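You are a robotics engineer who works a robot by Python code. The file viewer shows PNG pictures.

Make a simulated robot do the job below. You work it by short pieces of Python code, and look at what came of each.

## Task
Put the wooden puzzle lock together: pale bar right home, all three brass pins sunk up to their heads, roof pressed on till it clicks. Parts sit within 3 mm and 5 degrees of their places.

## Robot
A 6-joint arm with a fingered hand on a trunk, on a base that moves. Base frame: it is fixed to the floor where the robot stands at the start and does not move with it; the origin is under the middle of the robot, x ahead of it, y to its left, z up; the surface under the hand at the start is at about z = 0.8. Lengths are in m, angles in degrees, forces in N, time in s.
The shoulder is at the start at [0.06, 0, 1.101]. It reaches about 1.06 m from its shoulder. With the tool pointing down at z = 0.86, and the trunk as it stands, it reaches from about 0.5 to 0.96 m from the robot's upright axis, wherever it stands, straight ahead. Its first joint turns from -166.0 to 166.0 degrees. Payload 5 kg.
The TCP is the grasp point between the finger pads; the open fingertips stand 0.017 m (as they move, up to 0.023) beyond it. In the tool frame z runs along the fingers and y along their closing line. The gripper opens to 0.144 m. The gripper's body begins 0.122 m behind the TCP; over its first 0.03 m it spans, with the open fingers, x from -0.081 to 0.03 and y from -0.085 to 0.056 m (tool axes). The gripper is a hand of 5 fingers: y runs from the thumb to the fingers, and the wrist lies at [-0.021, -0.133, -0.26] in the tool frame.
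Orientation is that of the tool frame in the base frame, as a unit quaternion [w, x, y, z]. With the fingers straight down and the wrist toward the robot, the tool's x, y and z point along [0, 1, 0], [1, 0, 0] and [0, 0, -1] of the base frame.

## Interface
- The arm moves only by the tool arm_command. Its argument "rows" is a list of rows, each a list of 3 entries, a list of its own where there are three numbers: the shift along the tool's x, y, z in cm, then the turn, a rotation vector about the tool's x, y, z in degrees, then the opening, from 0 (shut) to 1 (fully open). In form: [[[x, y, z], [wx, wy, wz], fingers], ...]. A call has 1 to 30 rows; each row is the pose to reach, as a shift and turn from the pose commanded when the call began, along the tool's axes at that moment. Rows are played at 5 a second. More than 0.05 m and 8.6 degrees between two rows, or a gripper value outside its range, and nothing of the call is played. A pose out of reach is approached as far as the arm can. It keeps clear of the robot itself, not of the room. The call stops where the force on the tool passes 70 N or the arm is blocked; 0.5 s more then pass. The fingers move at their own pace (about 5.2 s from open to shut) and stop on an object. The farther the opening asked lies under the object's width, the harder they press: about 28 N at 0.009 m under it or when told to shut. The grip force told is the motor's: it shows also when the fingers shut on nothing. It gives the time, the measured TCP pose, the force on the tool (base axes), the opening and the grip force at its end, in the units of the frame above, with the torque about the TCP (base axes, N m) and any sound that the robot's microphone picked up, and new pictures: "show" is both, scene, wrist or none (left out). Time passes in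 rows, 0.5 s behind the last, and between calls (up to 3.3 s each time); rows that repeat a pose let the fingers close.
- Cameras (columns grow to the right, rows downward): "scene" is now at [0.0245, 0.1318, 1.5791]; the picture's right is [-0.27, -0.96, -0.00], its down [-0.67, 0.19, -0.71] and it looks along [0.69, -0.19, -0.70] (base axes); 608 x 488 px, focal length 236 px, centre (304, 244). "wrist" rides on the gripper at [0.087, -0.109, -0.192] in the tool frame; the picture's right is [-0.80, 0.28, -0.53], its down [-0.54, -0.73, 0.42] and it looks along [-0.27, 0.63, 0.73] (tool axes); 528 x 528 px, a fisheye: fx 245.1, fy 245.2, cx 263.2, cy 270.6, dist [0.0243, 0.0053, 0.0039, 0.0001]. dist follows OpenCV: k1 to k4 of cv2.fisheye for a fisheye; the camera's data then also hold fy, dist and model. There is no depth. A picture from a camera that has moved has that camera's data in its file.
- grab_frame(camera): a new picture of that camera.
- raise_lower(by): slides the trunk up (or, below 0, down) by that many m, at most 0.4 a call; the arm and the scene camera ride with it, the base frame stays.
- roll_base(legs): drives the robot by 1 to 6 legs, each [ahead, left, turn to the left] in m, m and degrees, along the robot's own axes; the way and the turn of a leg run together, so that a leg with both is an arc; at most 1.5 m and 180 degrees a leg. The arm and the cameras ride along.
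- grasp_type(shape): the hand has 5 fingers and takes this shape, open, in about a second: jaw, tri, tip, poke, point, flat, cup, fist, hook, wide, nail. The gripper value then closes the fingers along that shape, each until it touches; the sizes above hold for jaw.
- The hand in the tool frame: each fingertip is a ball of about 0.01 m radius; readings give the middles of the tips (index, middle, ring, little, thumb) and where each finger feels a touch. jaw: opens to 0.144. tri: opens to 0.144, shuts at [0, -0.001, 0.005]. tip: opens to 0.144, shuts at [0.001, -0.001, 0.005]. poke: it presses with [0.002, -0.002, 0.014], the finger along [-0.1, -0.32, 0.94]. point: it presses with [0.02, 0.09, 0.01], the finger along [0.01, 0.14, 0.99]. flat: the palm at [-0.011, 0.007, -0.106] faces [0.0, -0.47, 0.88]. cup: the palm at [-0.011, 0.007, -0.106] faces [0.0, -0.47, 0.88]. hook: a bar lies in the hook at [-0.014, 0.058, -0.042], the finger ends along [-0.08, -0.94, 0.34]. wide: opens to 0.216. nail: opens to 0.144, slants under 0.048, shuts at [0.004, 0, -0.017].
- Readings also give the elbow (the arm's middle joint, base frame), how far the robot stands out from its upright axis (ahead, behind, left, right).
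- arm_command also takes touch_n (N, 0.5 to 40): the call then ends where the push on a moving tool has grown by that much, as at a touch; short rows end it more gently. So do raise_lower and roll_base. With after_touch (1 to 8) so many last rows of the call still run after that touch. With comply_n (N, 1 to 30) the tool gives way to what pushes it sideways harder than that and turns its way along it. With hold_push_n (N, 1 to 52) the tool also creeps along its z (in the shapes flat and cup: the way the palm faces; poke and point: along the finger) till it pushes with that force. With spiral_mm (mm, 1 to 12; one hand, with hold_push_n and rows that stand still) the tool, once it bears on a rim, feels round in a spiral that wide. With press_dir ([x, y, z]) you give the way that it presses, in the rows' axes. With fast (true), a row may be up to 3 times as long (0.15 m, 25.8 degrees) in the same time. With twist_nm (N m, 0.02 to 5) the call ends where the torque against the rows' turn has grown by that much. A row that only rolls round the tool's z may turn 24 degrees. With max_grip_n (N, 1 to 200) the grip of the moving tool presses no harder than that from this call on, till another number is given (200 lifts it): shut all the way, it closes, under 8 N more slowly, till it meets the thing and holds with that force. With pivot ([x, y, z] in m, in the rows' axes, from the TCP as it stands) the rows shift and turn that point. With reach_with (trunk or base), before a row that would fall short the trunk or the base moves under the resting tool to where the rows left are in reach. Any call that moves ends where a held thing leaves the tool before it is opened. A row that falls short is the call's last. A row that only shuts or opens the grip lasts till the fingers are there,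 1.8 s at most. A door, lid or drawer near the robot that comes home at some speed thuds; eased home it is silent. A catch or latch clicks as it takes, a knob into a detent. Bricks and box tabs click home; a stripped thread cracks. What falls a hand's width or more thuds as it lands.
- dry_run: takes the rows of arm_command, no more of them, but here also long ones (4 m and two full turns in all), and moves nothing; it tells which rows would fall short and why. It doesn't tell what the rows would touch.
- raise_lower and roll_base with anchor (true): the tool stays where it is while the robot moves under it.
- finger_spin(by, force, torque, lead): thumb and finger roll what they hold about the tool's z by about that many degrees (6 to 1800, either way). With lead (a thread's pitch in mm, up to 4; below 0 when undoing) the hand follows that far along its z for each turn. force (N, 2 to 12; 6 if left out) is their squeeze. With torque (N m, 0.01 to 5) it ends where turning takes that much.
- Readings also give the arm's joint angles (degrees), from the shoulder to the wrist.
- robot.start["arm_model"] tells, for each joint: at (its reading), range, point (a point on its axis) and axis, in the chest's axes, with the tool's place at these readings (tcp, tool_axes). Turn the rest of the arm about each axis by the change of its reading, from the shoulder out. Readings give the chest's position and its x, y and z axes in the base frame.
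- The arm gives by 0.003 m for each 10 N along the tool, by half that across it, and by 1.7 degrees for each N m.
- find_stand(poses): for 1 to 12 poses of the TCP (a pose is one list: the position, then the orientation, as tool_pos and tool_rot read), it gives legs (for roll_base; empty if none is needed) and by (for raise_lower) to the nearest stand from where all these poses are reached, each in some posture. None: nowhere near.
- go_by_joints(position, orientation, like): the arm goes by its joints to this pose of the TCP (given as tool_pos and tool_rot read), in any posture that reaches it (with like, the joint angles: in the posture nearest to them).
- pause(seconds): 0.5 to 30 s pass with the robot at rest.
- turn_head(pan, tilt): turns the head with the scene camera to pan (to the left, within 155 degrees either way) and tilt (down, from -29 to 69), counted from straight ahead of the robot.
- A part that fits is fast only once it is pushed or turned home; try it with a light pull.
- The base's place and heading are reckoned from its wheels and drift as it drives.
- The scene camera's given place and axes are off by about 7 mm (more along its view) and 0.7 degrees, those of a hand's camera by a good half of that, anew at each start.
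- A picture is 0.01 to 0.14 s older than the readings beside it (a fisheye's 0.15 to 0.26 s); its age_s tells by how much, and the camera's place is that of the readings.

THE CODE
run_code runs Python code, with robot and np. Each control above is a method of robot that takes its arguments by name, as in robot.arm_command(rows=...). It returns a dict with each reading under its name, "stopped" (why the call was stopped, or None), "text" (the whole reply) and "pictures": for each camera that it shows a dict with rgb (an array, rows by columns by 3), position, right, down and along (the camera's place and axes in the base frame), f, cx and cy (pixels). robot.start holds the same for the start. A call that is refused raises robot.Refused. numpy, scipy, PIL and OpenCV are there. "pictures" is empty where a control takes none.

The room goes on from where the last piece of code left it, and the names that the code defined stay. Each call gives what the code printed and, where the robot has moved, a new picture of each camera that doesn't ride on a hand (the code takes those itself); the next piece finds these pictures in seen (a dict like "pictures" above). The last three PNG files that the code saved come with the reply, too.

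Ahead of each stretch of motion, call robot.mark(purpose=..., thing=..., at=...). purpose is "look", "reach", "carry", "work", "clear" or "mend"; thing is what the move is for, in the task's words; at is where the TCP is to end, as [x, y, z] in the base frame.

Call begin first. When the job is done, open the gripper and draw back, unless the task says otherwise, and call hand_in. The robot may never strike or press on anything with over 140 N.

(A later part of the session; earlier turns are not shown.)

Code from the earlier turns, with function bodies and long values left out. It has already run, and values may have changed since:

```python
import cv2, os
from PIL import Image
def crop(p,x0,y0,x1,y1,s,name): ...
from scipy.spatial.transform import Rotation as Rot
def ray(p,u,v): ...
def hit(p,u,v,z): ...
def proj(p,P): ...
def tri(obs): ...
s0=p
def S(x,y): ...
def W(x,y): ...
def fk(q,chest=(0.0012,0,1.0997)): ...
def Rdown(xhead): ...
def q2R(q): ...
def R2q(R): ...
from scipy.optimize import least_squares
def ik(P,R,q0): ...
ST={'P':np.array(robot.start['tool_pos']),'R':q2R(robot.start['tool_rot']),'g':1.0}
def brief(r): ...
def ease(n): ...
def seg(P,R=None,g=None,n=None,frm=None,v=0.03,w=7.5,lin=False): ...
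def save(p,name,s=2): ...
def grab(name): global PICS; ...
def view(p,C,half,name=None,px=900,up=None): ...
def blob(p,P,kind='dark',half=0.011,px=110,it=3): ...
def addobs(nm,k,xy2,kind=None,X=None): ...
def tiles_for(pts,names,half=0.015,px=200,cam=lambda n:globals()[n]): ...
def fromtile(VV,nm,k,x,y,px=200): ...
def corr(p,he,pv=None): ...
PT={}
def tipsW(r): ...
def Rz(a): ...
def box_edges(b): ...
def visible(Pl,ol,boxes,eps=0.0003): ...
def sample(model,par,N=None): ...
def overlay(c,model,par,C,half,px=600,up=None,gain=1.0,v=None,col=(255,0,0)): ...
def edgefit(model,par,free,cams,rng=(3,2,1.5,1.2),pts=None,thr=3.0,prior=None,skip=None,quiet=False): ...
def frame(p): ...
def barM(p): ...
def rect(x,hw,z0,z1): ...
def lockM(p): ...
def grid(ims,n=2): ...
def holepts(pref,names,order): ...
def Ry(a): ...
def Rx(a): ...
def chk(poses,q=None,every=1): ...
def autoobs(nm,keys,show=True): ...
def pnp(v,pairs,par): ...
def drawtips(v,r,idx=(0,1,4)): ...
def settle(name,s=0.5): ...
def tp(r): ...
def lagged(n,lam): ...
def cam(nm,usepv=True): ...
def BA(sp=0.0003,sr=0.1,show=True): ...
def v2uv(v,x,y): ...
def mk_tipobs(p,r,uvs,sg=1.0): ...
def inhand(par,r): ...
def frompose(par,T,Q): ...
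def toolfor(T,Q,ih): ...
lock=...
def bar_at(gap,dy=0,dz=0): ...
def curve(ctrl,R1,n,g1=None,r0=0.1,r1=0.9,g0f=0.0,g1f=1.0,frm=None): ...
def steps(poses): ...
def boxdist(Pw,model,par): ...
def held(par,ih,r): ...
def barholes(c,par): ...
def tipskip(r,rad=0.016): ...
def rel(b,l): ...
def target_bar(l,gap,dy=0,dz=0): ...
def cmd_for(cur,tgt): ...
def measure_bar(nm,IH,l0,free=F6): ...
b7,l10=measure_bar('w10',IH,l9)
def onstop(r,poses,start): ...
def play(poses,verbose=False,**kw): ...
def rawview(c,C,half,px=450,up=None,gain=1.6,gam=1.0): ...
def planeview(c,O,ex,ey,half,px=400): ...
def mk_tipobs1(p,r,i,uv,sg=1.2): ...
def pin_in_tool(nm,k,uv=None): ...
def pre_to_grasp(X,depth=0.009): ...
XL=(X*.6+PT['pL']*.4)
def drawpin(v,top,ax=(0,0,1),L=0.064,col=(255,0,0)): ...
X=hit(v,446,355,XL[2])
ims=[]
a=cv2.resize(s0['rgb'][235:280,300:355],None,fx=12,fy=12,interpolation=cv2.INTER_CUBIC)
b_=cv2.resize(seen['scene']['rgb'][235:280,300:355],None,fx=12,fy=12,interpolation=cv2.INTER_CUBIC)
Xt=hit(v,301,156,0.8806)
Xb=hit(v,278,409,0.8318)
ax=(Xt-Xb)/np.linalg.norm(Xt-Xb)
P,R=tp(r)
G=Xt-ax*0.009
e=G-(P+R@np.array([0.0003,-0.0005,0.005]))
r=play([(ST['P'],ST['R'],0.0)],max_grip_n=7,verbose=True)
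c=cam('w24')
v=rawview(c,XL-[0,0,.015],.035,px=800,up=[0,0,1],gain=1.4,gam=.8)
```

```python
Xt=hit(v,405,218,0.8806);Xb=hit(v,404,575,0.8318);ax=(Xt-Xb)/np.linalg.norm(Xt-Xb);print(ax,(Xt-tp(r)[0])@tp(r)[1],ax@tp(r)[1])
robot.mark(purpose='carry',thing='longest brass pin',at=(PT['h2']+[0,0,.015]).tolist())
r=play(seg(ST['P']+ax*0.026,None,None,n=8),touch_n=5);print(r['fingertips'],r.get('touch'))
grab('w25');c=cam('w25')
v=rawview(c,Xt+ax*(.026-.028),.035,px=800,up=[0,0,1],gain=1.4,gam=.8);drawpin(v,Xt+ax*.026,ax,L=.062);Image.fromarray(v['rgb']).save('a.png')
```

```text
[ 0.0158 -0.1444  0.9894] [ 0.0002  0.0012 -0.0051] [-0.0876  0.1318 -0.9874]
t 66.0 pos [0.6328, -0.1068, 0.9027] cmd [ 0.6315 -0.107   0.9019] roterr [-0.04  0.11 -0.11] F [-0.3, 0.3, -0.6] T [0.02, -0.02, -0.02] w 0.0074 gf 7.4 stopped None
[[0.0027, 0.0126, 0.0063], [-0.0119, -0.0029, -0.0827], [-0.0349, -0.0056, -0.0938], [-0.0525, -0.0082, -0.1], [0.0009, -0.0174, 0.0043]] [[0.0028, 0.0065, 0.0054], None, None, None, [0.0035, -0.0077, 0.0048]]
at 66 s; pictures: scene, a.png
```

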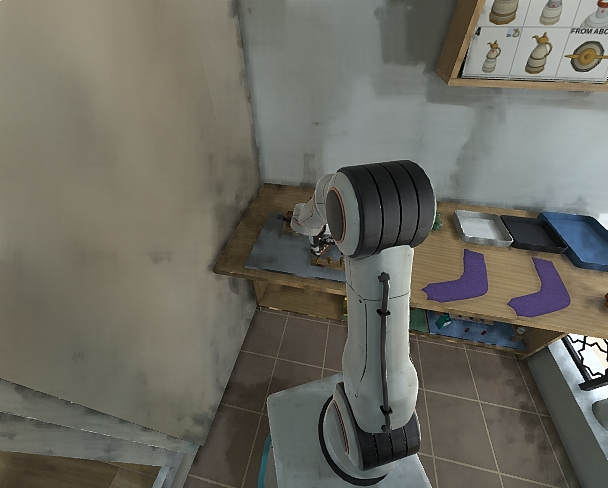

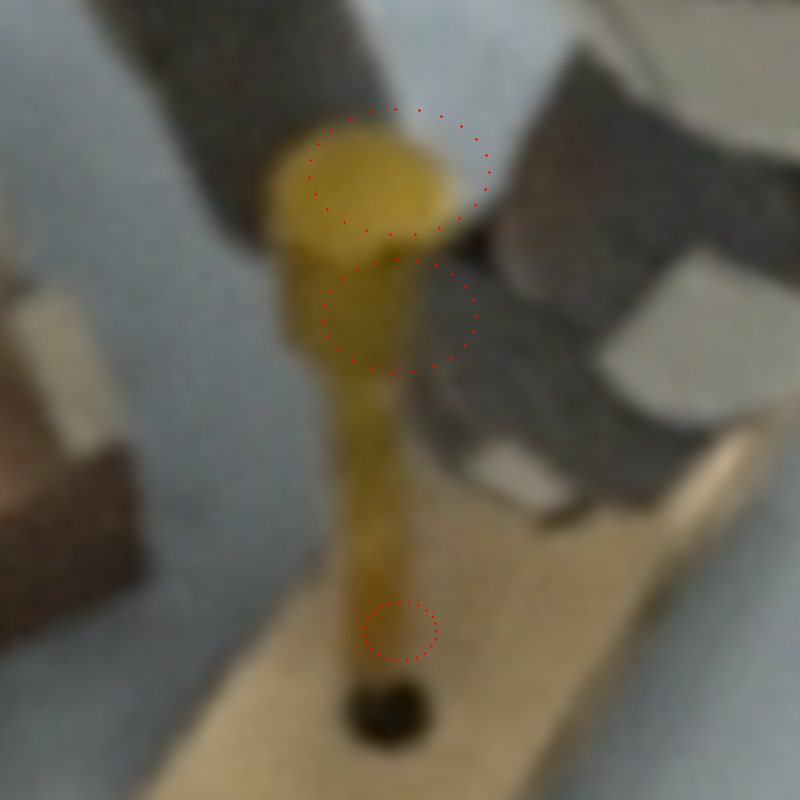

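```python
def pin_pose(v,r,top_xy,tip_xy,L,ygrip=None):
    """top and tip (world) from their picture places; depth from the touch points"""
    P,R=tp(r);tc=[np.array(r['touch'][i]) for i in (0,4)];G=(tc[0]+tc[1])/2
    if ygrip is not None: G[1]=ygrip
    o,d1=ray(v,*top_xy);o,d2=ray(v,*tip_xy)
    def f(x):
        A=(o+d1*x[0]-P)@R;B=(o+d2*x[1]-P)@R;Q=A+(B-A)*(G[2]-A[2])/(B[2]-A[2])
        return [(np.linalg.norm(A-B)-L)*10,Q[1]-G[1],(Q[0]-G[0])*.5]
    s=least_squares(f,[.235,.235+L*.75],x_scale=.001);A=o+d1*s.x[0];B=o+d2*s.x[1]
    print('top tool',(A-P)@R,'tip tool',(B-P)@R,'res',s.fun*1000,'axis world',(A-B)/L)
    return A,B
def align(a,b):
    a=a/np.linalg.norm(a);b=np.array(b,float);w_=np.cross(a,b);return Rot.from_rotvec(w_/max(np.linalg.norm(w_),1e-9)*np.arccos(np.clip(a@b,-1,1))).as_matrix()
A,B=pin_pose(v,r,(362,197),(379,662),0.063)
Q=align(A-B,[0,0,1]);H=PT['h2'].copy()
Pn=H+[0,0,.008]+Q@(ST['P']-B);Rn=Q@ST['R']
P0=ST['P']
poses=curve([P0+[0.005,0,0.10],Pn+[-.02,0,0.025],Pn],Rn,22,r0=.1,r1=.85)
print(steps(poses));chk(poses,every=5)
Bt=(B-P0)@ST['R'];print([(round(boxdist((P+R@Bt)[None],lockM,lock),3),round((P+R@Bt)[2],3)) for P,R,_ in poses[::2]])
robot.mark(purpose='carry',thing='longest brass pin',at=Pn.tolist())
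r=play(poses)
settle('w26');r=ST['r'];print(r['fingertips'],r.get('touch'));c=cam('w26')
v=rawview(c,H+[0,0,.035],.04,px=1000,up=[0,0,1],gain=1.5,gam=.8);Image.fromarray(v['rgb']).save('a.png');save(w26,'w.png')
```

```text
top tool [ 0.0043  0.001  -0.0036] tip tool [ 0.0091 -0.0079  0.0585] res [0.     0.3093 0.9076] axis world [ 0.03   -0.1445  0.989 ]
(np.float64(0.02013064141249832), np.float64(0.9645858442154297))
[ 0.632 -0.107  0.903] [  2.  18.   0. 117. -69.  35.  86.] 0.0 [[0.21, -0.01, 1.42], [0.52, -0.02, 1.16], [0.55, -0.05, 1.11]]
[ 0.641 -0.107  0.95 ] [  2.  15.   0. 114. -63.  40.  75.] 0.0 [[0.19, -0.0, 1.43], [0.53, -0.02, 1.21], [0.56, -0.05, 1.15]]
[ 0.711 -0.111  1.004] [  0.  21.   0.  98. -62.  50.  66.] 0.0 [[0.22, -0.0, 1.42], [0.6, -0.0, 1.25], [0.63, -0.04, 1.2]]
[ 0.803 -0.117  1.003] [ -1.  35.   0.  78. -65.  56.  60.] 0.0 [[0.3, 0.0, 1.37], [0.69, 0.01, 1.24], [0.72, -0.03, 1.19]]
[ 0.846 -0.118  0.986] [ -0.  44.   0.  67. -64.  58.  57.] 0.0 [[0.33, 0.0, 1.33], [0.73, 0.01, 1.23], [0.76, -0.03, 1.18]]
[ 0.847 -0.118  0.984] [ -0.  44.   0.  66. -64.  58.  57.] 0.0 [[0.33, 0.0, 1.33], [0.73, 0.01, 1.22], [0.76, -0.03, 1.17]]
[(np.float64(0.148), np.float64(0.845)), (np.float64(0.148), np.float64(0.857)), (np.float64(0.148), np.float64(0.878)), (np.float64(0.147), np.float64(0.906)), (np.float64(0.141), np.float64(0.932)), (np.float64(0.108), np.float64(0.945)), (np.float64(0.074), np.float64(0.947)), (np.float64(0.045), np.float64(0.946)), (np.float64(0.024), np.float64(0.941)), (np.float64(0.016), np.float64(0.934)), (np.float64(0.009), np.float64(0.927))]
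t 70.6 pos [0.8492, -0.1177, 0.9847] cmd [ 0.8473 -0.1182  0.9844] roterr [ 0.13  0.3  -0.03] F [0.2, 0.1, -0.9] T [0.0, -0.01, 0.03] w 0.0074 gf 7.1 stopped None
t 71.1 pos [0.849, -0.1177, 0.9846] cmd [ 0.8473 -0.1182  0.9844] roterr [ 0.17  0.2  -0.02] F [-0.2, -0.3, 0.1] T [-0.02, 0.0, -0.01] w 0.0074 gf 7.0 stopped None
[[0.0027, 0.0126, 0.0063], [-0.0119, -0.0029, -0.0827], [-0.0365, -0.0059, -0.0927], [-0.0525, -0.0082, -0.1], [0.0009, -0.0174, 0.0043]] [[0.0035, 0.0057, 0.0051], None, None, None, [0.0028, -0.0076, 0.0047]]
at 71 s; pictures: scene, a.png, w.png
```

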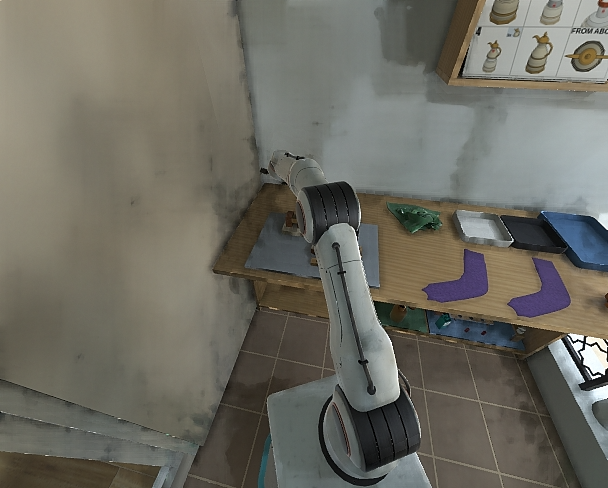

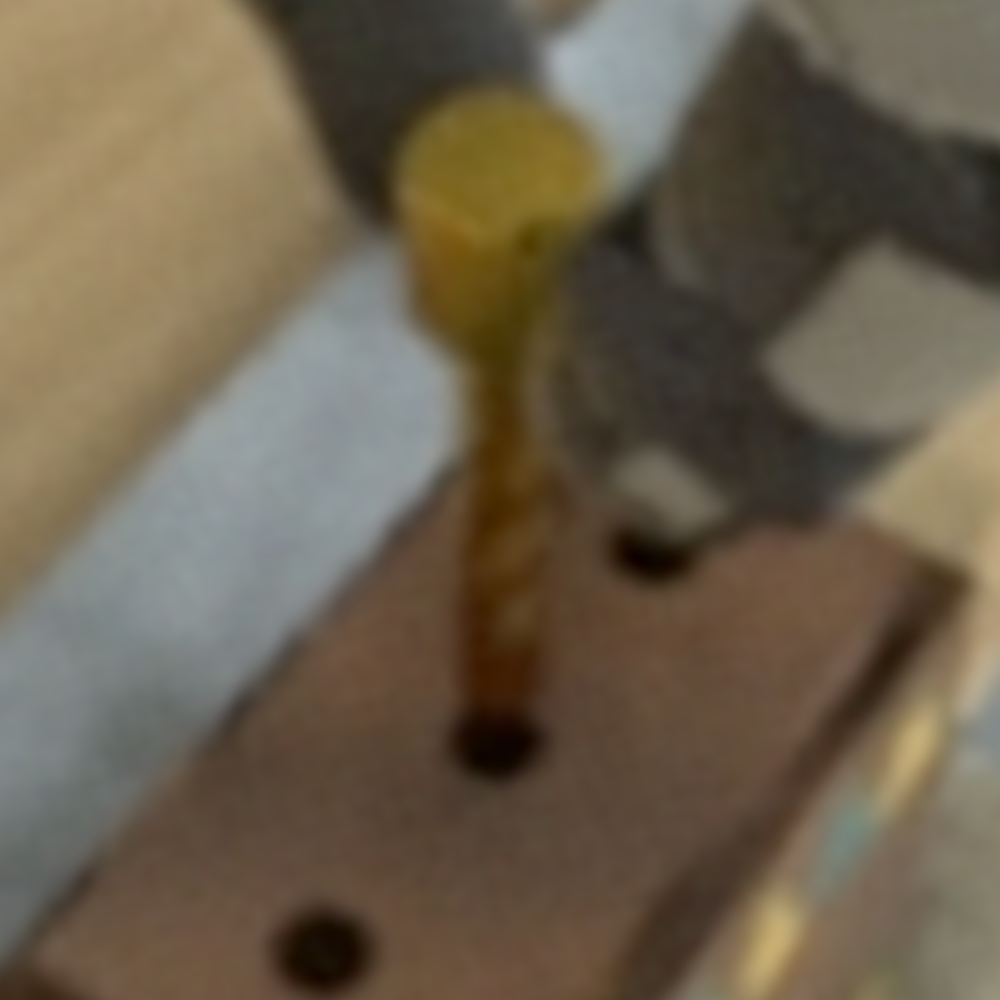

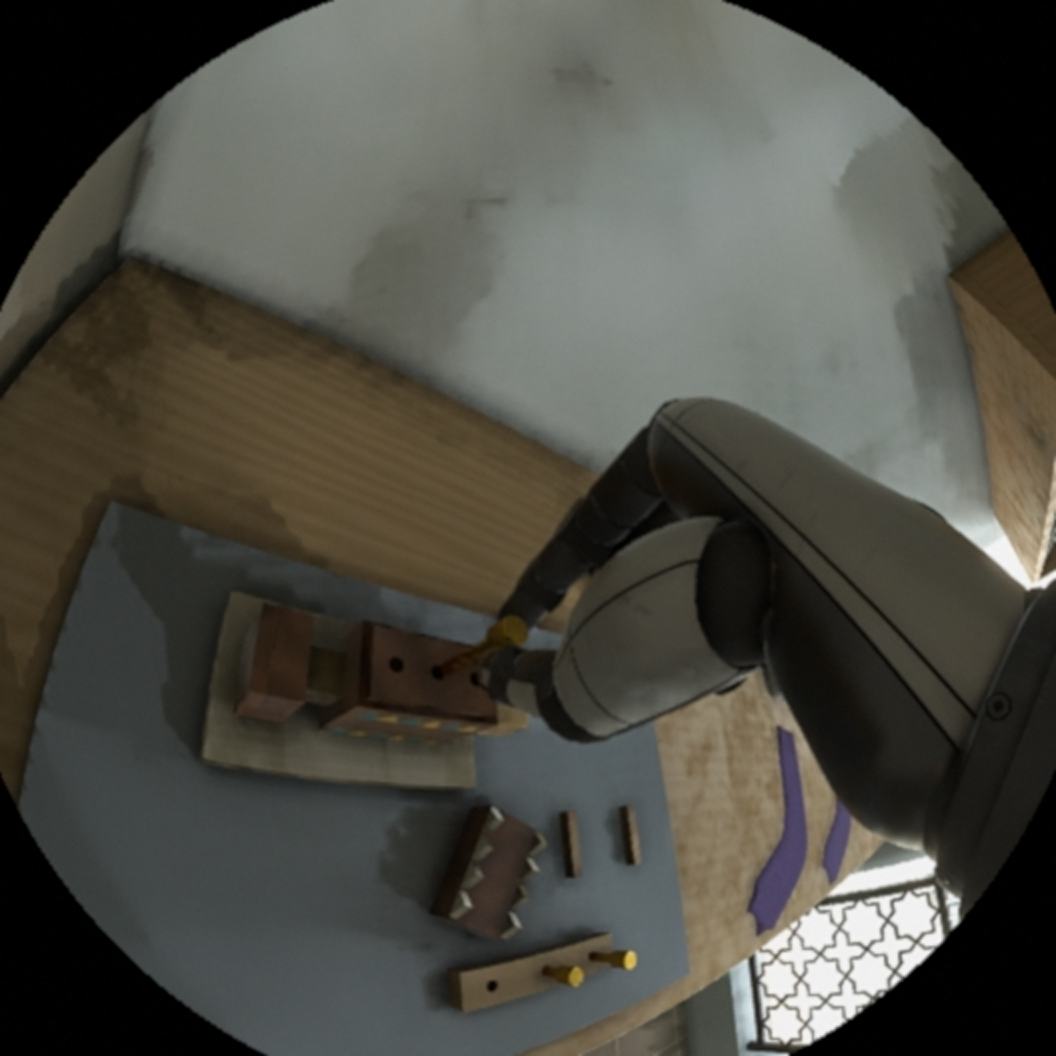

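```python
A,B=pin_pose(v,r,(500,166),(503,689),0.063)
def lockfit(c,keys):
    pts=[(c,[0.026*{'h1':1,'h2':0,'h3':-1}[k],0,0],blob(c,PT[k])[0]) for k in keys]
    TW=tipsW(ST['r']);P,R=tp(ST['r'])
    def sk(c,uv,Pl,I): return uv[:,0]>236
    return edgefit(lockM,dict(l10,x=PT['h2'][0],y=PT['h2'][1],z=PT['h2'][2]),['x','y','z'],[c],pts=pts*2,rng=(2,1.5,1.2),skip=sk)
l=lockfit(c,['h1']);T,R_=frame(l);print(T,proj(v,T),hit(v,496,742,T[2]),'tip-hole',(B-T)*1000)
drawpin(v,A,(A-B)/.063,L=.063);Image.fromarray(v['rgb']).save('a.png')
```

```text
top tool [ 0.0037  0.0009 -0.0061] tip tool [ 0.0085 -0.0082  0.0561] res [0.     0.2454 0.7227] axis world [ 0.005  -0.0055  1.    ]
n 503 med 0.19 {'x': (0.8522, 0.0), 'y': (-0.1151, 0.0001), 'z': (0.919, 0.0003)}
[ 0.8522 -0.1151  0.919 ] [[500.0412 739.8009]] [ 0.8525 -0.1149  0.919 ] tip-hole [-0.3262  0.5415  8.5073]
at 71 s; pictures: a.png
```

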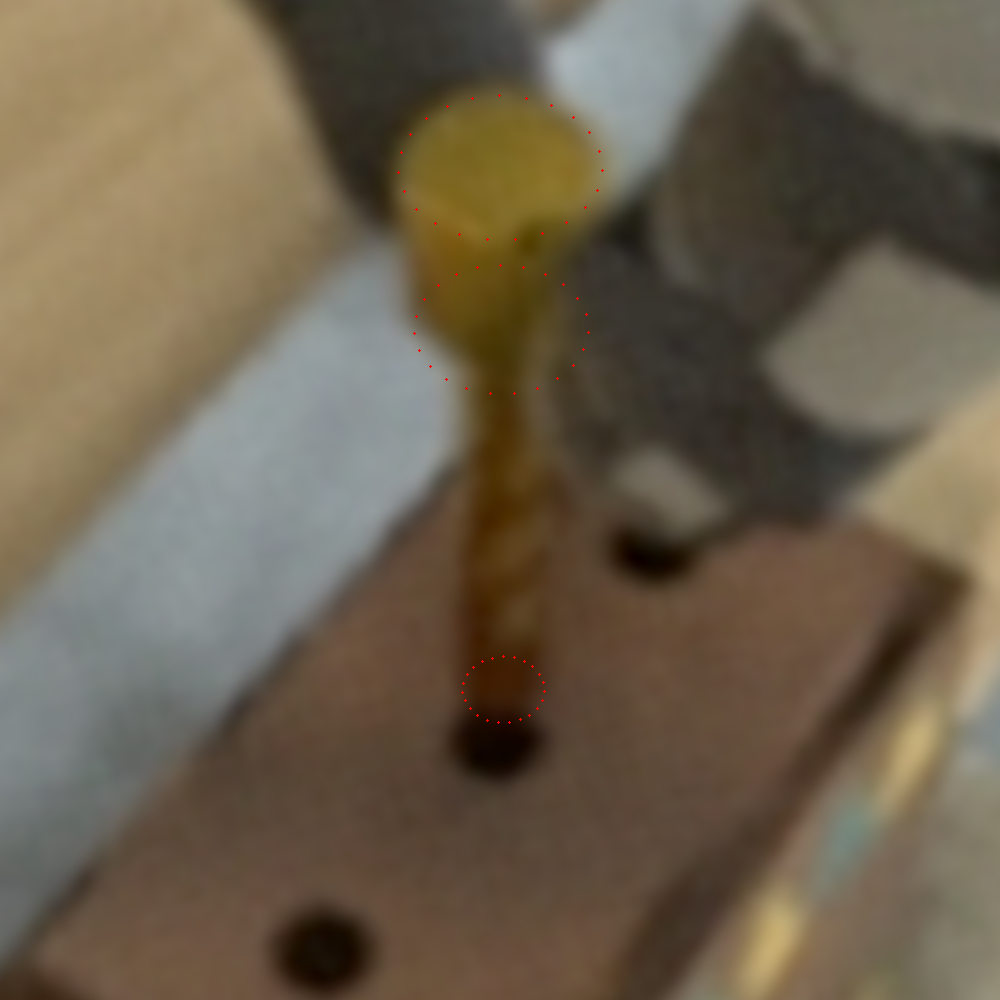

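```python
P0=ST['P'].copy();R0=ST['R'];off=np.array([0.00045,-0.00045,0])
poses=[(P0+off*a-[0,0,d],R0,0.0) for a,d in [(.5,.0015),(1,.0035),(1,.0052),(1,.0065),(1,.0075),(1,.0085),(1,.0095),(1,.0105),(1,.0115),(1,.0125),(1,.014),(1,.016),(1,.018)]]
robot.mark(purpose='carry',thing='longest brass pin',at=(P0-[0,0,.052]).tolist())
r=play(poses,touch_n=1.6);print(r.get('touch'),ST['P']-P0)
grab('w27');c=cam('w27')
v=rawview(c,H+[0,0,.025],.04,px=1000,up=[0,0,1],gain=1.5,gam=.8);Image.fromarray(v['rgb']).save('a.png')
```

```text
t 74.1 pos [0.8489, -0.1189, 0.9654] cmd [ 0.8478 -0.1187  0.9664] roterr [ 0.17  0.2  -0.02] F [0.3, -0.9, -0.4] T [0.03, 0.01, 0.01] w 0.0076 gf 6.9 stopped None
[[0.0031, 0.0053, 0.0051], None, None, None, [0.0041, -0.0079, 0.0042]] [ 0.0004 -0.0005 -0.018 ]
at 74 s; pictures: scene, a.png
```

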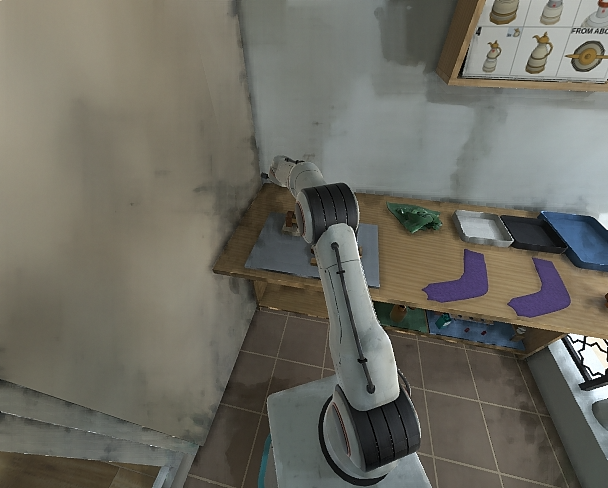

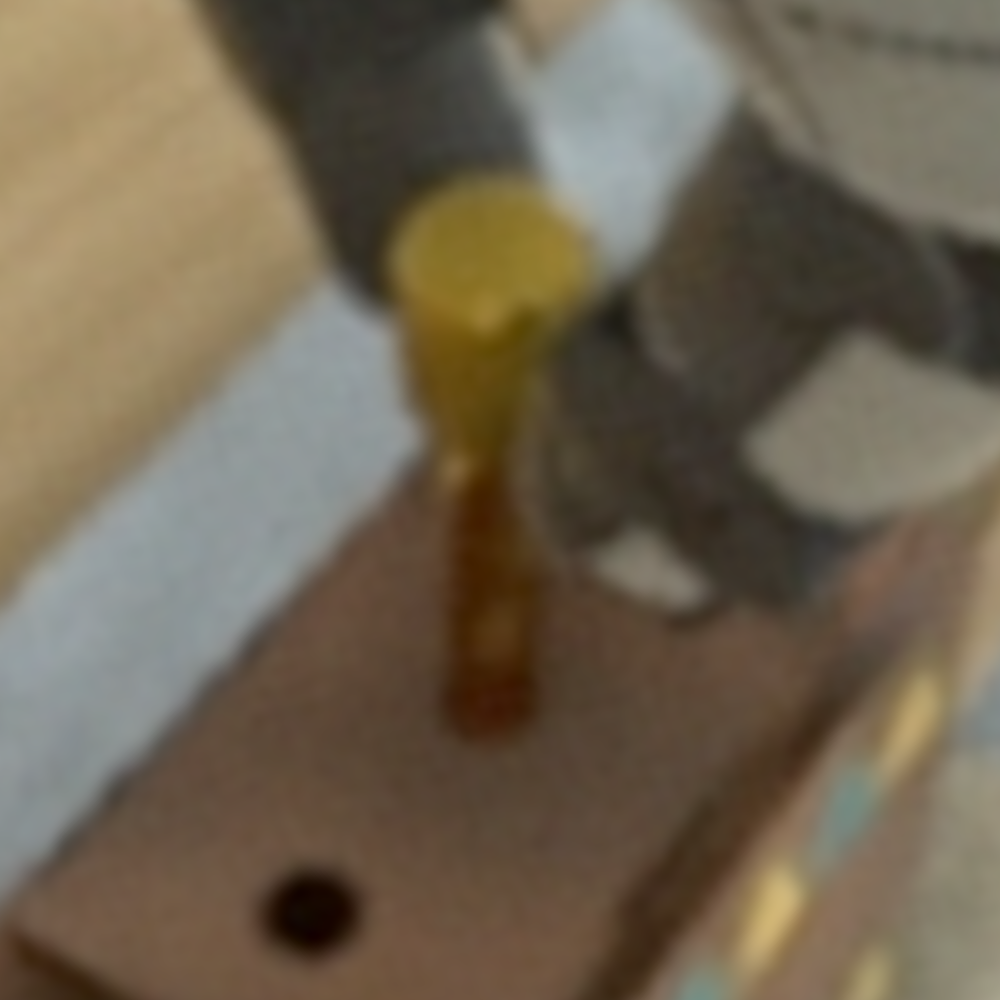

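```python
P0=ST['P'].copy()
r=play(seg(P0-[0,0,0.027],None,0.0,n=10),touch_n=3);print(r.get('touch'),ST['P']-P0,tipsW(r)[[0,4]])
grab('w28');c=cam('w28')
v=rawview(c,H+[0,0,.015],.04,px=800,up=[0,0,1],gain=1.5,gam=.8);drawpin(v,H+[0,0,.014],L=.014);Image.fromarray(v['rgb']).save('a.png')
```

```text
t 76.5 pos [0.8486, -0.1191, 0.94] cmd [ 0.8478 -0.1187  0.9394] roterr [ 0.17  0.2  -0.02] F [-0.2, -0.1, -0.5] T [0.01, 0.02, 0.01] w 0.0062 gf 7.1 stopped None
[[0.0034, 0.0058, 0.0056], None, None, None, [0.0031, -0.0083, 0.0051]] [ 0.     0.    -0.027] [[ 0.8592 -0.1275  0.9353]
 [ 0.8377 -0.1079  0.9327]]
at 77 s; pictures: scene, a.png
```

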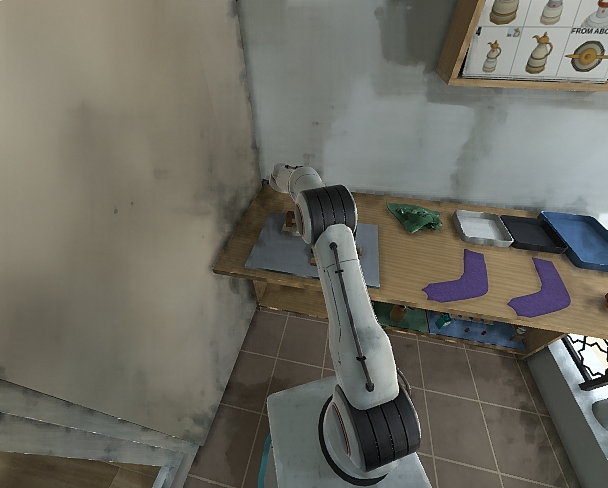

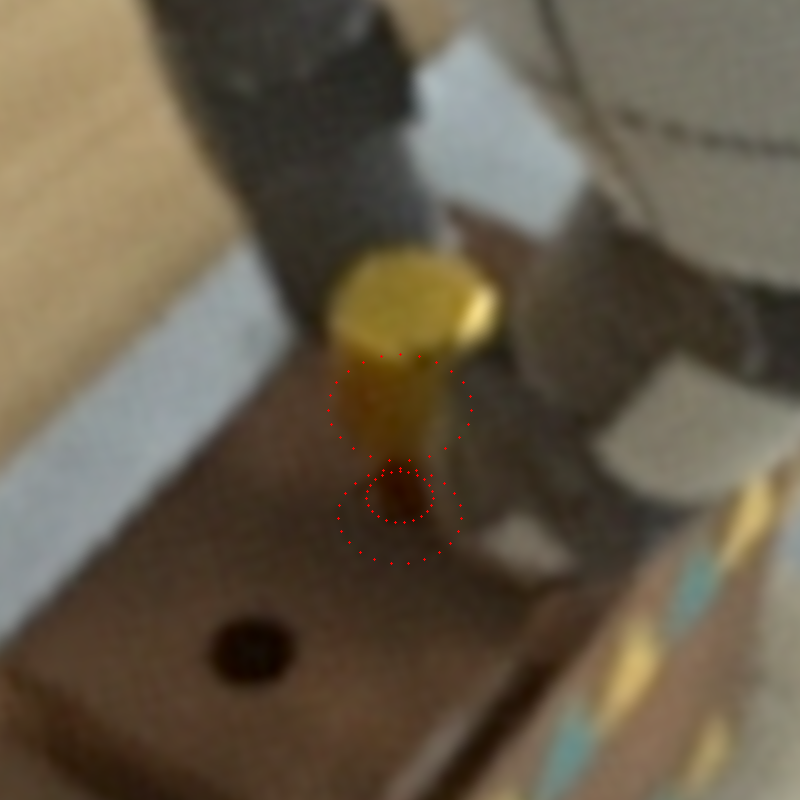

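```python
robot.mark(purpose='clear',thing='longest brass pin',at=ST['P'].tolist())
r=play([(ST['P'],ST['R'],0.125)],verbose=True)
grab('w29');c=cam('w29')
def drawpin(v,top,ax=(0,0,1),L=0.064,col=(255,0,0)):
    ax=np.array(ax,float);e1=np.cross(ax,[1,0,0]);e1/=np.linalg.norm(e1);e2=np.cross(ax,e1);a=np.linspace(0,2*np.pi,24)[:,None]
    for d,rr in [(0,.0073),(.014,.0065),(L,.0034)]:
        for uv in proj(v,top-ax*d+rr*(np.cos(a)*e1+np.sin(a)*e2)): cv2.circle(v['rgb'],(int(round(uv[0])),int(round(uv[1]))),1,col,-1)
v=rawview(c,H+[0,0,.015],.04,px=800,up=[0,0,1],gain=1.5,gam=.8);drawpin(v,H+[0,0,.014],L=.014);Image.fromarray(v['rgb']).save('a.png')
```

```text
t 78.0 pos [0.8487, -0.1187, 0.94] cmd [ 0.8478 -0.1187  0.9394] roterr [ 0.17  0.2  -0.02] F [-0.7, -0.2, 0.2] T [-0.02, 0.01, -0.01] w 0.0158 gf 0.0 stopped None
t: 78.0
tool_pos: [0.8487, -0.1187, 0.94]
tool_rot: [0.078, 0.931, 0.357, -0.011]
contact_force: [-0.7, -0.2, 0.2]
mean force: [-0.01, 0.07, 0.03]
torque: [-0.02, 0.01, -0.01]
grip_width: 0.0158
grasp_force: 0.0
shape: tip
fingertips: [[0.0012, 0.0199, 0.0054], [-0.0113, -0.0052, -0.0693], [-0.035, -0.0099, -0.0806], [-0.052, -0.0109, -0.0899], [0.0001, -0.0207, 0.005]]
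joint angles: [-0.7, 46.5, 0.0, 68.0, -65.4, 55.2, 62.4]
elbow: [0.3444, 0.0011, 1.3169]
joints allow a turn about the tool's z of: [40.0, -30.0]
trunk travel left (down, up): [-0.51, 0.08]
robot x, y, heading: [0.0031, -0.0045, 0.1]
stands out: [0.904, 0.319, 0.319, 0.319]
chest position: [0.0012, 0.0004, 1.1]
chest axes: [[1.0, -0.0017, -0.0018], [0.0017, 1.0, -0.0003], [0.0018, 0.0003, 1.0]]
head pan, tilt: [-15.7, 44.4]
at 78 s; pictures: scene, a.png
```

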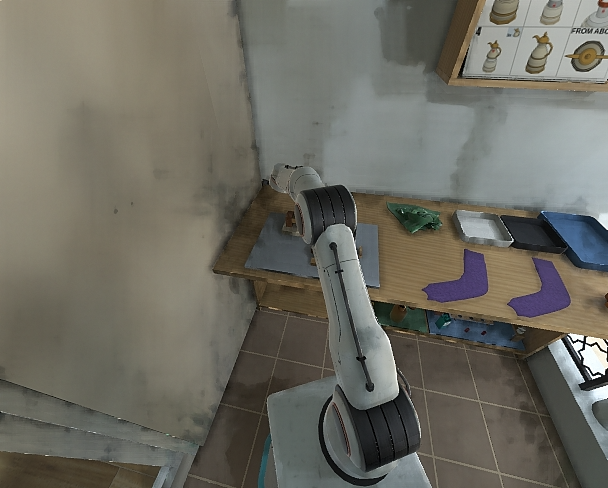

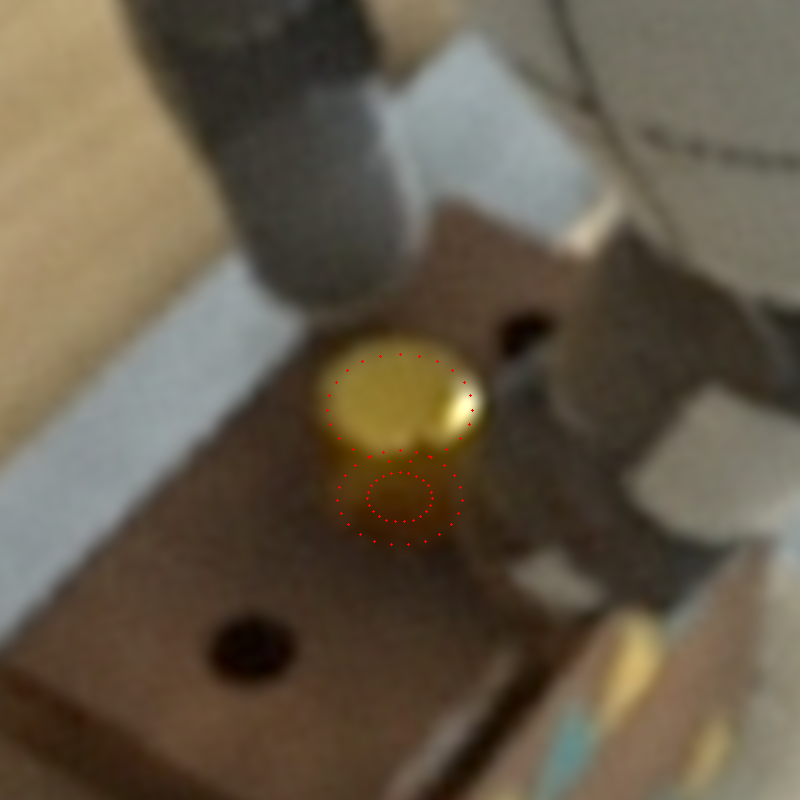

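```python
Rp=Rdown(40)@Rx(-2)
PINCH=np.array([0.0012,-0.0008,0.005])
Pp=PT['pR']+[0,0,0.018]-Rp@PINCH
P0=ST['P']
poses=curve([P0+[0,0,0.05],Pp+[0.02,0,0.06],Pp],Rp,20,r0=.15,r1=.85);print(steps(poses))
robot.mark(purpose='reach',thing='medium brass pin',at=(PT['pR']-[0,0,.004]).tolist())
r=play(poses)
settle('w30');r=ST['r'];print(r['fingertips'],r.get('touch'));c=cam('w30')
v=rawview(c,PT['pR']-[0,0,.005],.04,px=800,up=[0,0,1],gain=1.4,gam=.8);drawtips(v,r,(0,4));drawpin(v,PT['pR'],L=.041);Image.fromarray(v['rgb']).save('a.png')
v2=rawview(c,H,.06,px=900,up=[0,0,1],gain=1.6,gam=.8);drawpin(v2,H+[0,0,.014],L=.014);Image.fromarray(v2['rgb']).save('b.png')
```

```text
(np.float64(0.024721982582298546), np.float64(1.0340829239314568))
t 82.5 pos [0.5875, -0.1853, 0.8967] cmd [ 0.5868 -0.1861  0.896 ] roterr [0.   0.12 0.13] F [-0.4, -0.1, -0.6] T [0.01, 0.0, -0.01] w 0.0157 gf 0.1 stopped None
t 83.0 pos [0.5874, -0.1852, 0.8968] cmd [ 0.5868 -0.1861  0.896 ] roterr [0.   0.12 0.13] F [0.1, -1.0, 0.3] T [0.0, 0.02, -0.02] w 0.0157 gf 0.2 stopped None
[[0.0012, 0.0199, 0.0054], [-0.0123, -0.0053, -0.0669], [-0.034, -0.0099, -0.0792], [-0.0521, -0.0123, -0.0882], [0.0005, -0.0203, 0.0052]] None
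at 83 s; pictures: scene, a.png, b.png
```

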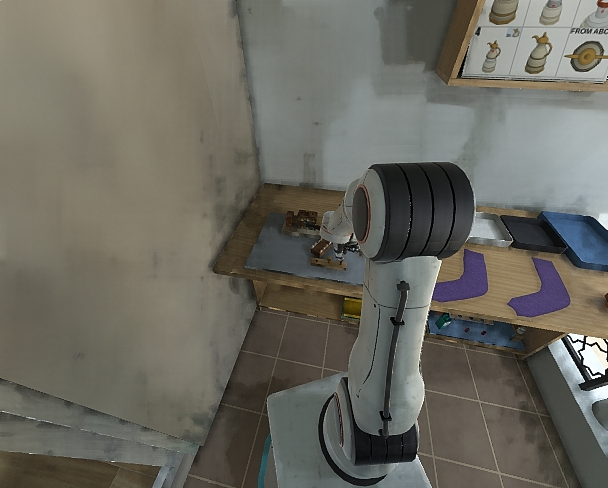

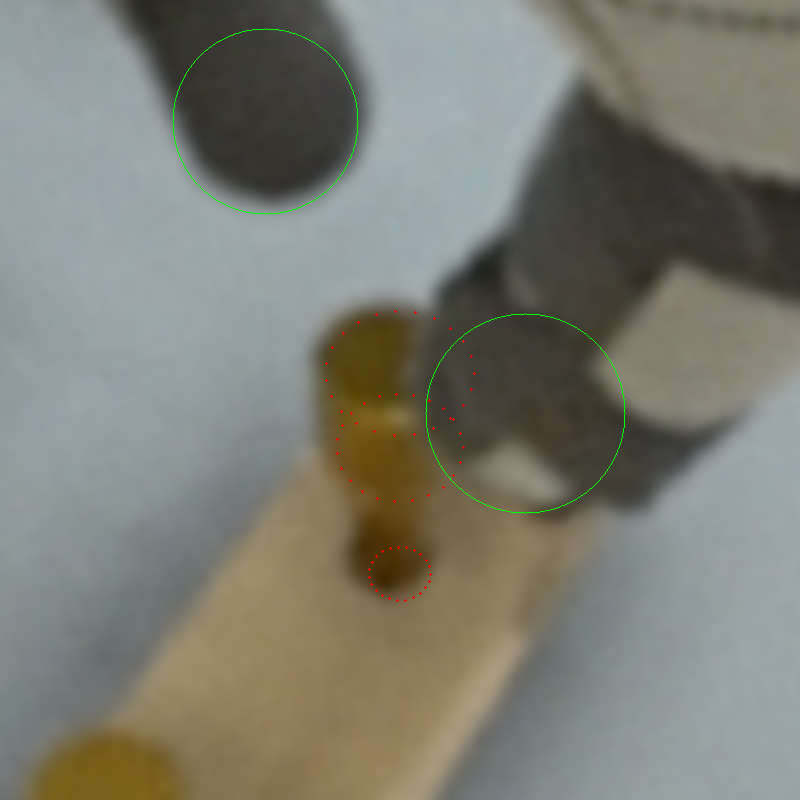

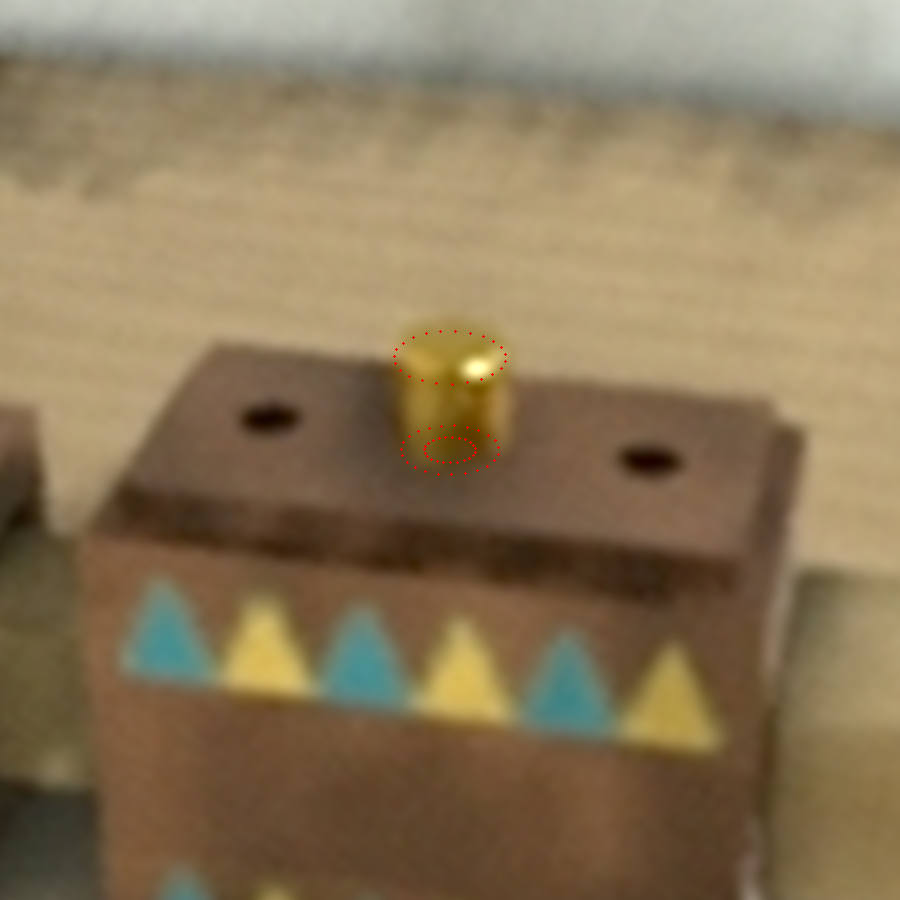

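```python
PINCH=np.array([0.0005,-0.0006,0.005])
Xt=hit(v,388,363,PT['pR'][2]+.0005);print(Xt)
P,R=tp(r);e=Xt-[0,0,.008]-(P+R@PINCH);print(e)
r=play(seg(ST['P']+e,None,None,n=7),touch_n=3)
settle('w31');r=ST['r'];print(r['fingertips'],r.get('touch'));c=cam('w31')
P,R=tp(r);Xw=P+R@PINCH;Xw[2]=Xt[2]
v=rawview(c,PT['pR']-[0,0,.005],.04,px=800,up=[0,0,1],gain=1.4,gam=.8);drawtips(v,r,(0,4));drawpin(v,Xw,L=.041);Image.fromarray(v['rgb']).save('a.png');print(proj(v,Xw),(Xt-P)@R)
```

```text
[ 0.5885 -0.1855  0.8735]
[ 0.001  -0.0009 -0.0263]
t 84.8 pos [0.5887, -0.1867, 0.8691] cmd [ 0.5877 -0.187   0.8697] roterr [0.11 0.16 0.13] F [0.3, -0.5, -0.6] T [-0.01, 0.0, 0.0] w 0.0157 gf 0.1 stopped None
t 85.3 pos [0.5888, -0.1867, 0.8694] cmd [ 0.5877 -0.187   0.8697] roterr [0.   0.12 0.13] F [-0.7, -0.9, -0.6] T [-0.04, 0.01, 0.03] w 0.0157 gf 0.0 stopped None
[[0.0012, 0.0199, 0.0054], [-0.0123, -0.0053, -0.0669], [-0.034, -0.0099, -0.0792], [-0.0521, -0.0123, -0.0882], [0.0005, -0.0203, 0.0052]] None
[[383.9515 355.4258]] [ 0.0005 -0.001  -0.0041]
at 85 s; pictures: scene, a.png
```

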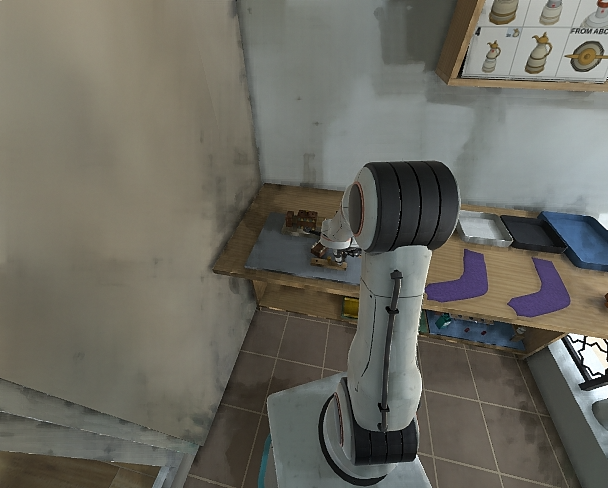

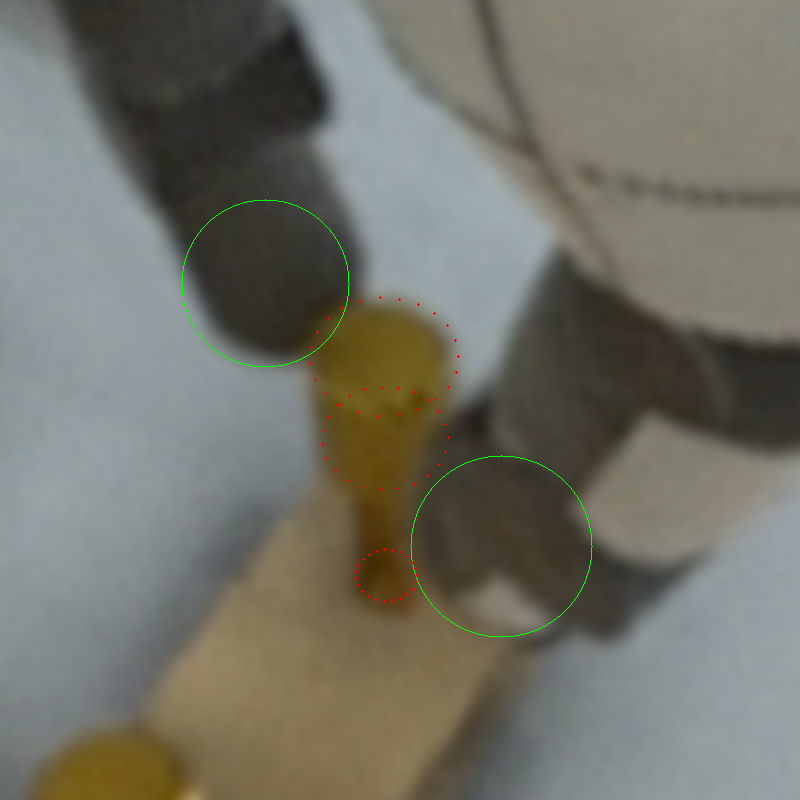

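```python
r=play([(ST['P'],ST['R'],0.0)],max_grip_n=7);print(r['fingertips'],r.get('touch'))
assert r.get('touch') and r['touch'][0] and r['touch'][4] and np.linalg.norm(r['contact_force'])<4
robot.mark(purpose='carry',thing='medium brass pin',at=(PT['h1']+[0,0,.02]).tolist())
r=play(seg(ST['P']+[0,0,0.026],None,None,n=8),touch_n=5);print(r['fingertips'],r.get('touch'))
grab('w32');c=cam('w32')
v=rawview(c,Xt+[0,0,0],.035,px=800,up=[0,0,1],gain=1.4,gam=.8);drawpin(v,Xt+[0,0,.026],L=.055);Image.fromarray(v['rgb']).save('a.png')
```

```text
t 86.4 pos [0.5888, -0.1867, 0.8693] cmd [ 0.5877 -0.187   0.8697] roterr [0.   0.12 0.13] F [-0.4, 0.2, 1.1] T [0.0, 0.03, -0.05] w 0.0062 gf 6.6 stopped None
[[0.0014, 0.0135, 0.0057], [-0.0114, -0.0044, -0.0753], [-0.0352, -0.0104, -0.0846], [-0.0506, -0.0094, -0.0938], [-0.001, -0.017, 0.0059]] [[0.0034, 0.0068, 0.006], None, None, None, [0.003, -0.0078, 0.0047]]
t 88.2 pos [0.5888, -0.187, 0.8955] cmd [ 0.5877 -0.187   0.8957] roterr [0.   0.12 0.13] F [0.4, 0.2, -0.4] T [0.0, 0.02, 0.0] w 0.0061 gf 6.7 stopped None
[[0.0014, 0.0135, 0.0057], [-0.0123, -0.0027, -0.0827], [-0.0351, -0.0072, -0.0936], [-0.0519, -0.0082, -0.0997], [-0.001, -0.017, 0.0059]] [[0.0033, 0.007, 0.0057], None, None, None, [0.0021, -0.009, 0.0057]]
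at 88 s; pictures: scene, a.png
```

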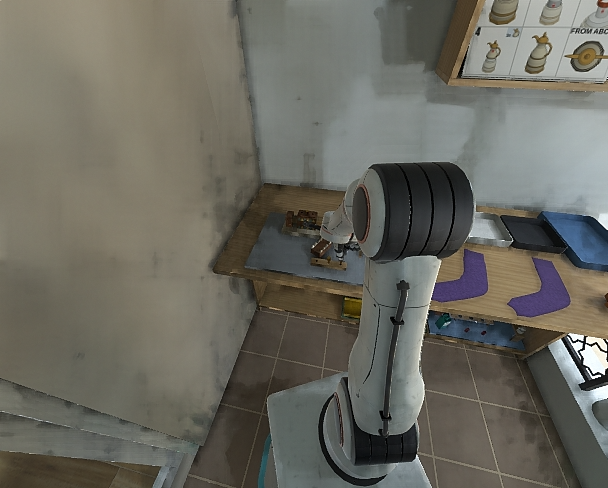

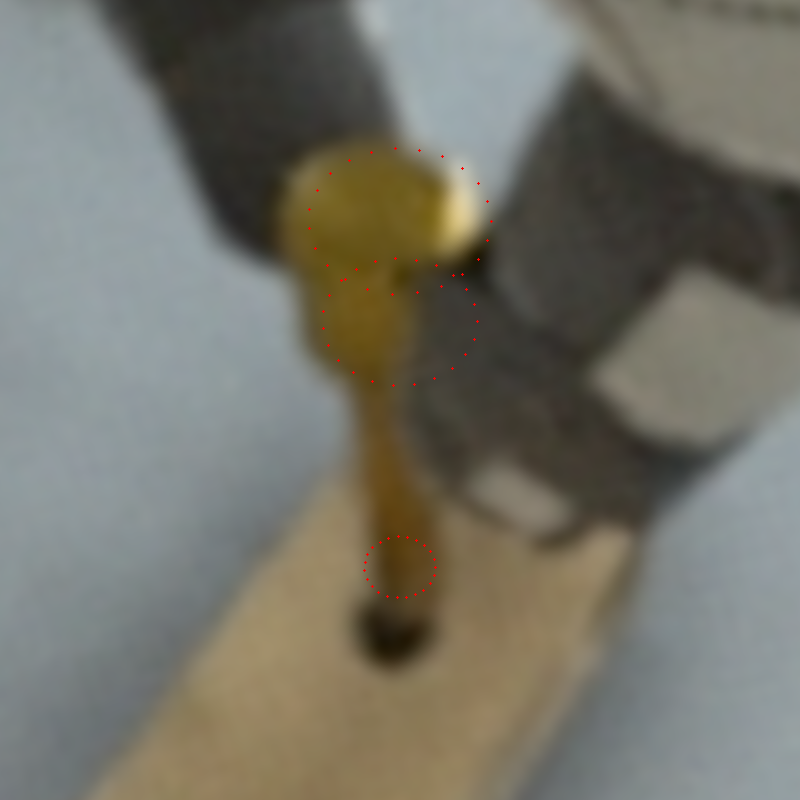

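```python
def carry_pin(A,B,H,thing,nm,hgt=.008,yaw=0):
    Q=Rz(yaw)@align(A-B,[0,0,1]);P0=ST['P'];Pm=tp(ST['r'])[0]
    Pn=H+[0,0,hgt]+Q@(Pm-B)-np.array([.0015,.0003,0]);Rn=Q@ST['R']
    poses=curve([P0+[0.005,0,0.115],Pn+[-.02,0,0.035],Pn],Rn,24,r0=.1,r1=.85)
    Bt=(B-Pm)@ST['R'];cl=[(round(float(boxdist((P+R@Bt)[None],lockM,lock)),3),round(float(np.linalg.norm(P+R@Bt-PT['h2']-[0,0,.012])),3)) for P,R,_ in poses[12::2]];print(steps(poses),cl)
    robot.mark(purpose='carry',thing=thing,at=Pn.tolist())
    play(poses);settle(nm);r=ST['r'];print(r['fingertips'],r.get('touch'));c=cam(nm)
    v=rawview(c,H+[0,0,.03],.04,px=1000,up=[0,0,1],gain=1.6,gam=.8);Image.fromarray(v['rgb']).save('a.png');return r,c,v
A,B=pin_pose(v,r,(375,215),(408,590),0.055)
H=PT['h1'].copy()
r,c,v=carry_pin(A,B,H,'medium brass pin','w33',yaw=4)
```

```text
top tool [ 0.0022  0.     -0.0044] tip tool [ 0.0018 -0.0059  0.0503] res [ 0.     -0.0819 -0.2733] axis world [ 0.0548 -0.051   0.9972]
(np.float64(0.023751698661239485), np.float64(0.6115667944085741)) [(0.103, 0.138), (0.07, 0.094), (0.046, 0.057), (0.029, 0.03), (0.018, 0.022), (0.009, 0.025)]
t 93.6 pos [0.8629, -0.0935, 0.9768] cmd [ 0.8613 -0.0943  0.9762] roterr [ 0.15 -0.1  -0.1 ] F [0.0, -0.2, -0.3] T [-0.02, 0.01, 0.02] w 0.0081 gf 6.3 stopped None
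t 94.1 pos [0.8628, -0.0936, 0.9768] cmd [ 0.8613 -0.0943  0.9762] roterr [ 0.17  0.15 -0.11] F [1.0, 0.1, -0.2] T [-0.02, 0.03, 0.0] w 0.0081 gf 7.0 stopped None
[[0.0014, 0.0135, 0.0057], [-0.0123, -0.0027, -0.0827], [-0.0351, -0.0072, -0.0936], [-0.0519, -0.0082, -0.0997], [-0.0006, -0.0159, 0.004]] [[0.0025, 0.0078, 0.0046], None, None, None, [0.0012, -0.0071, 0.0051]]
at 94 s; pictures: scene, a.png
```

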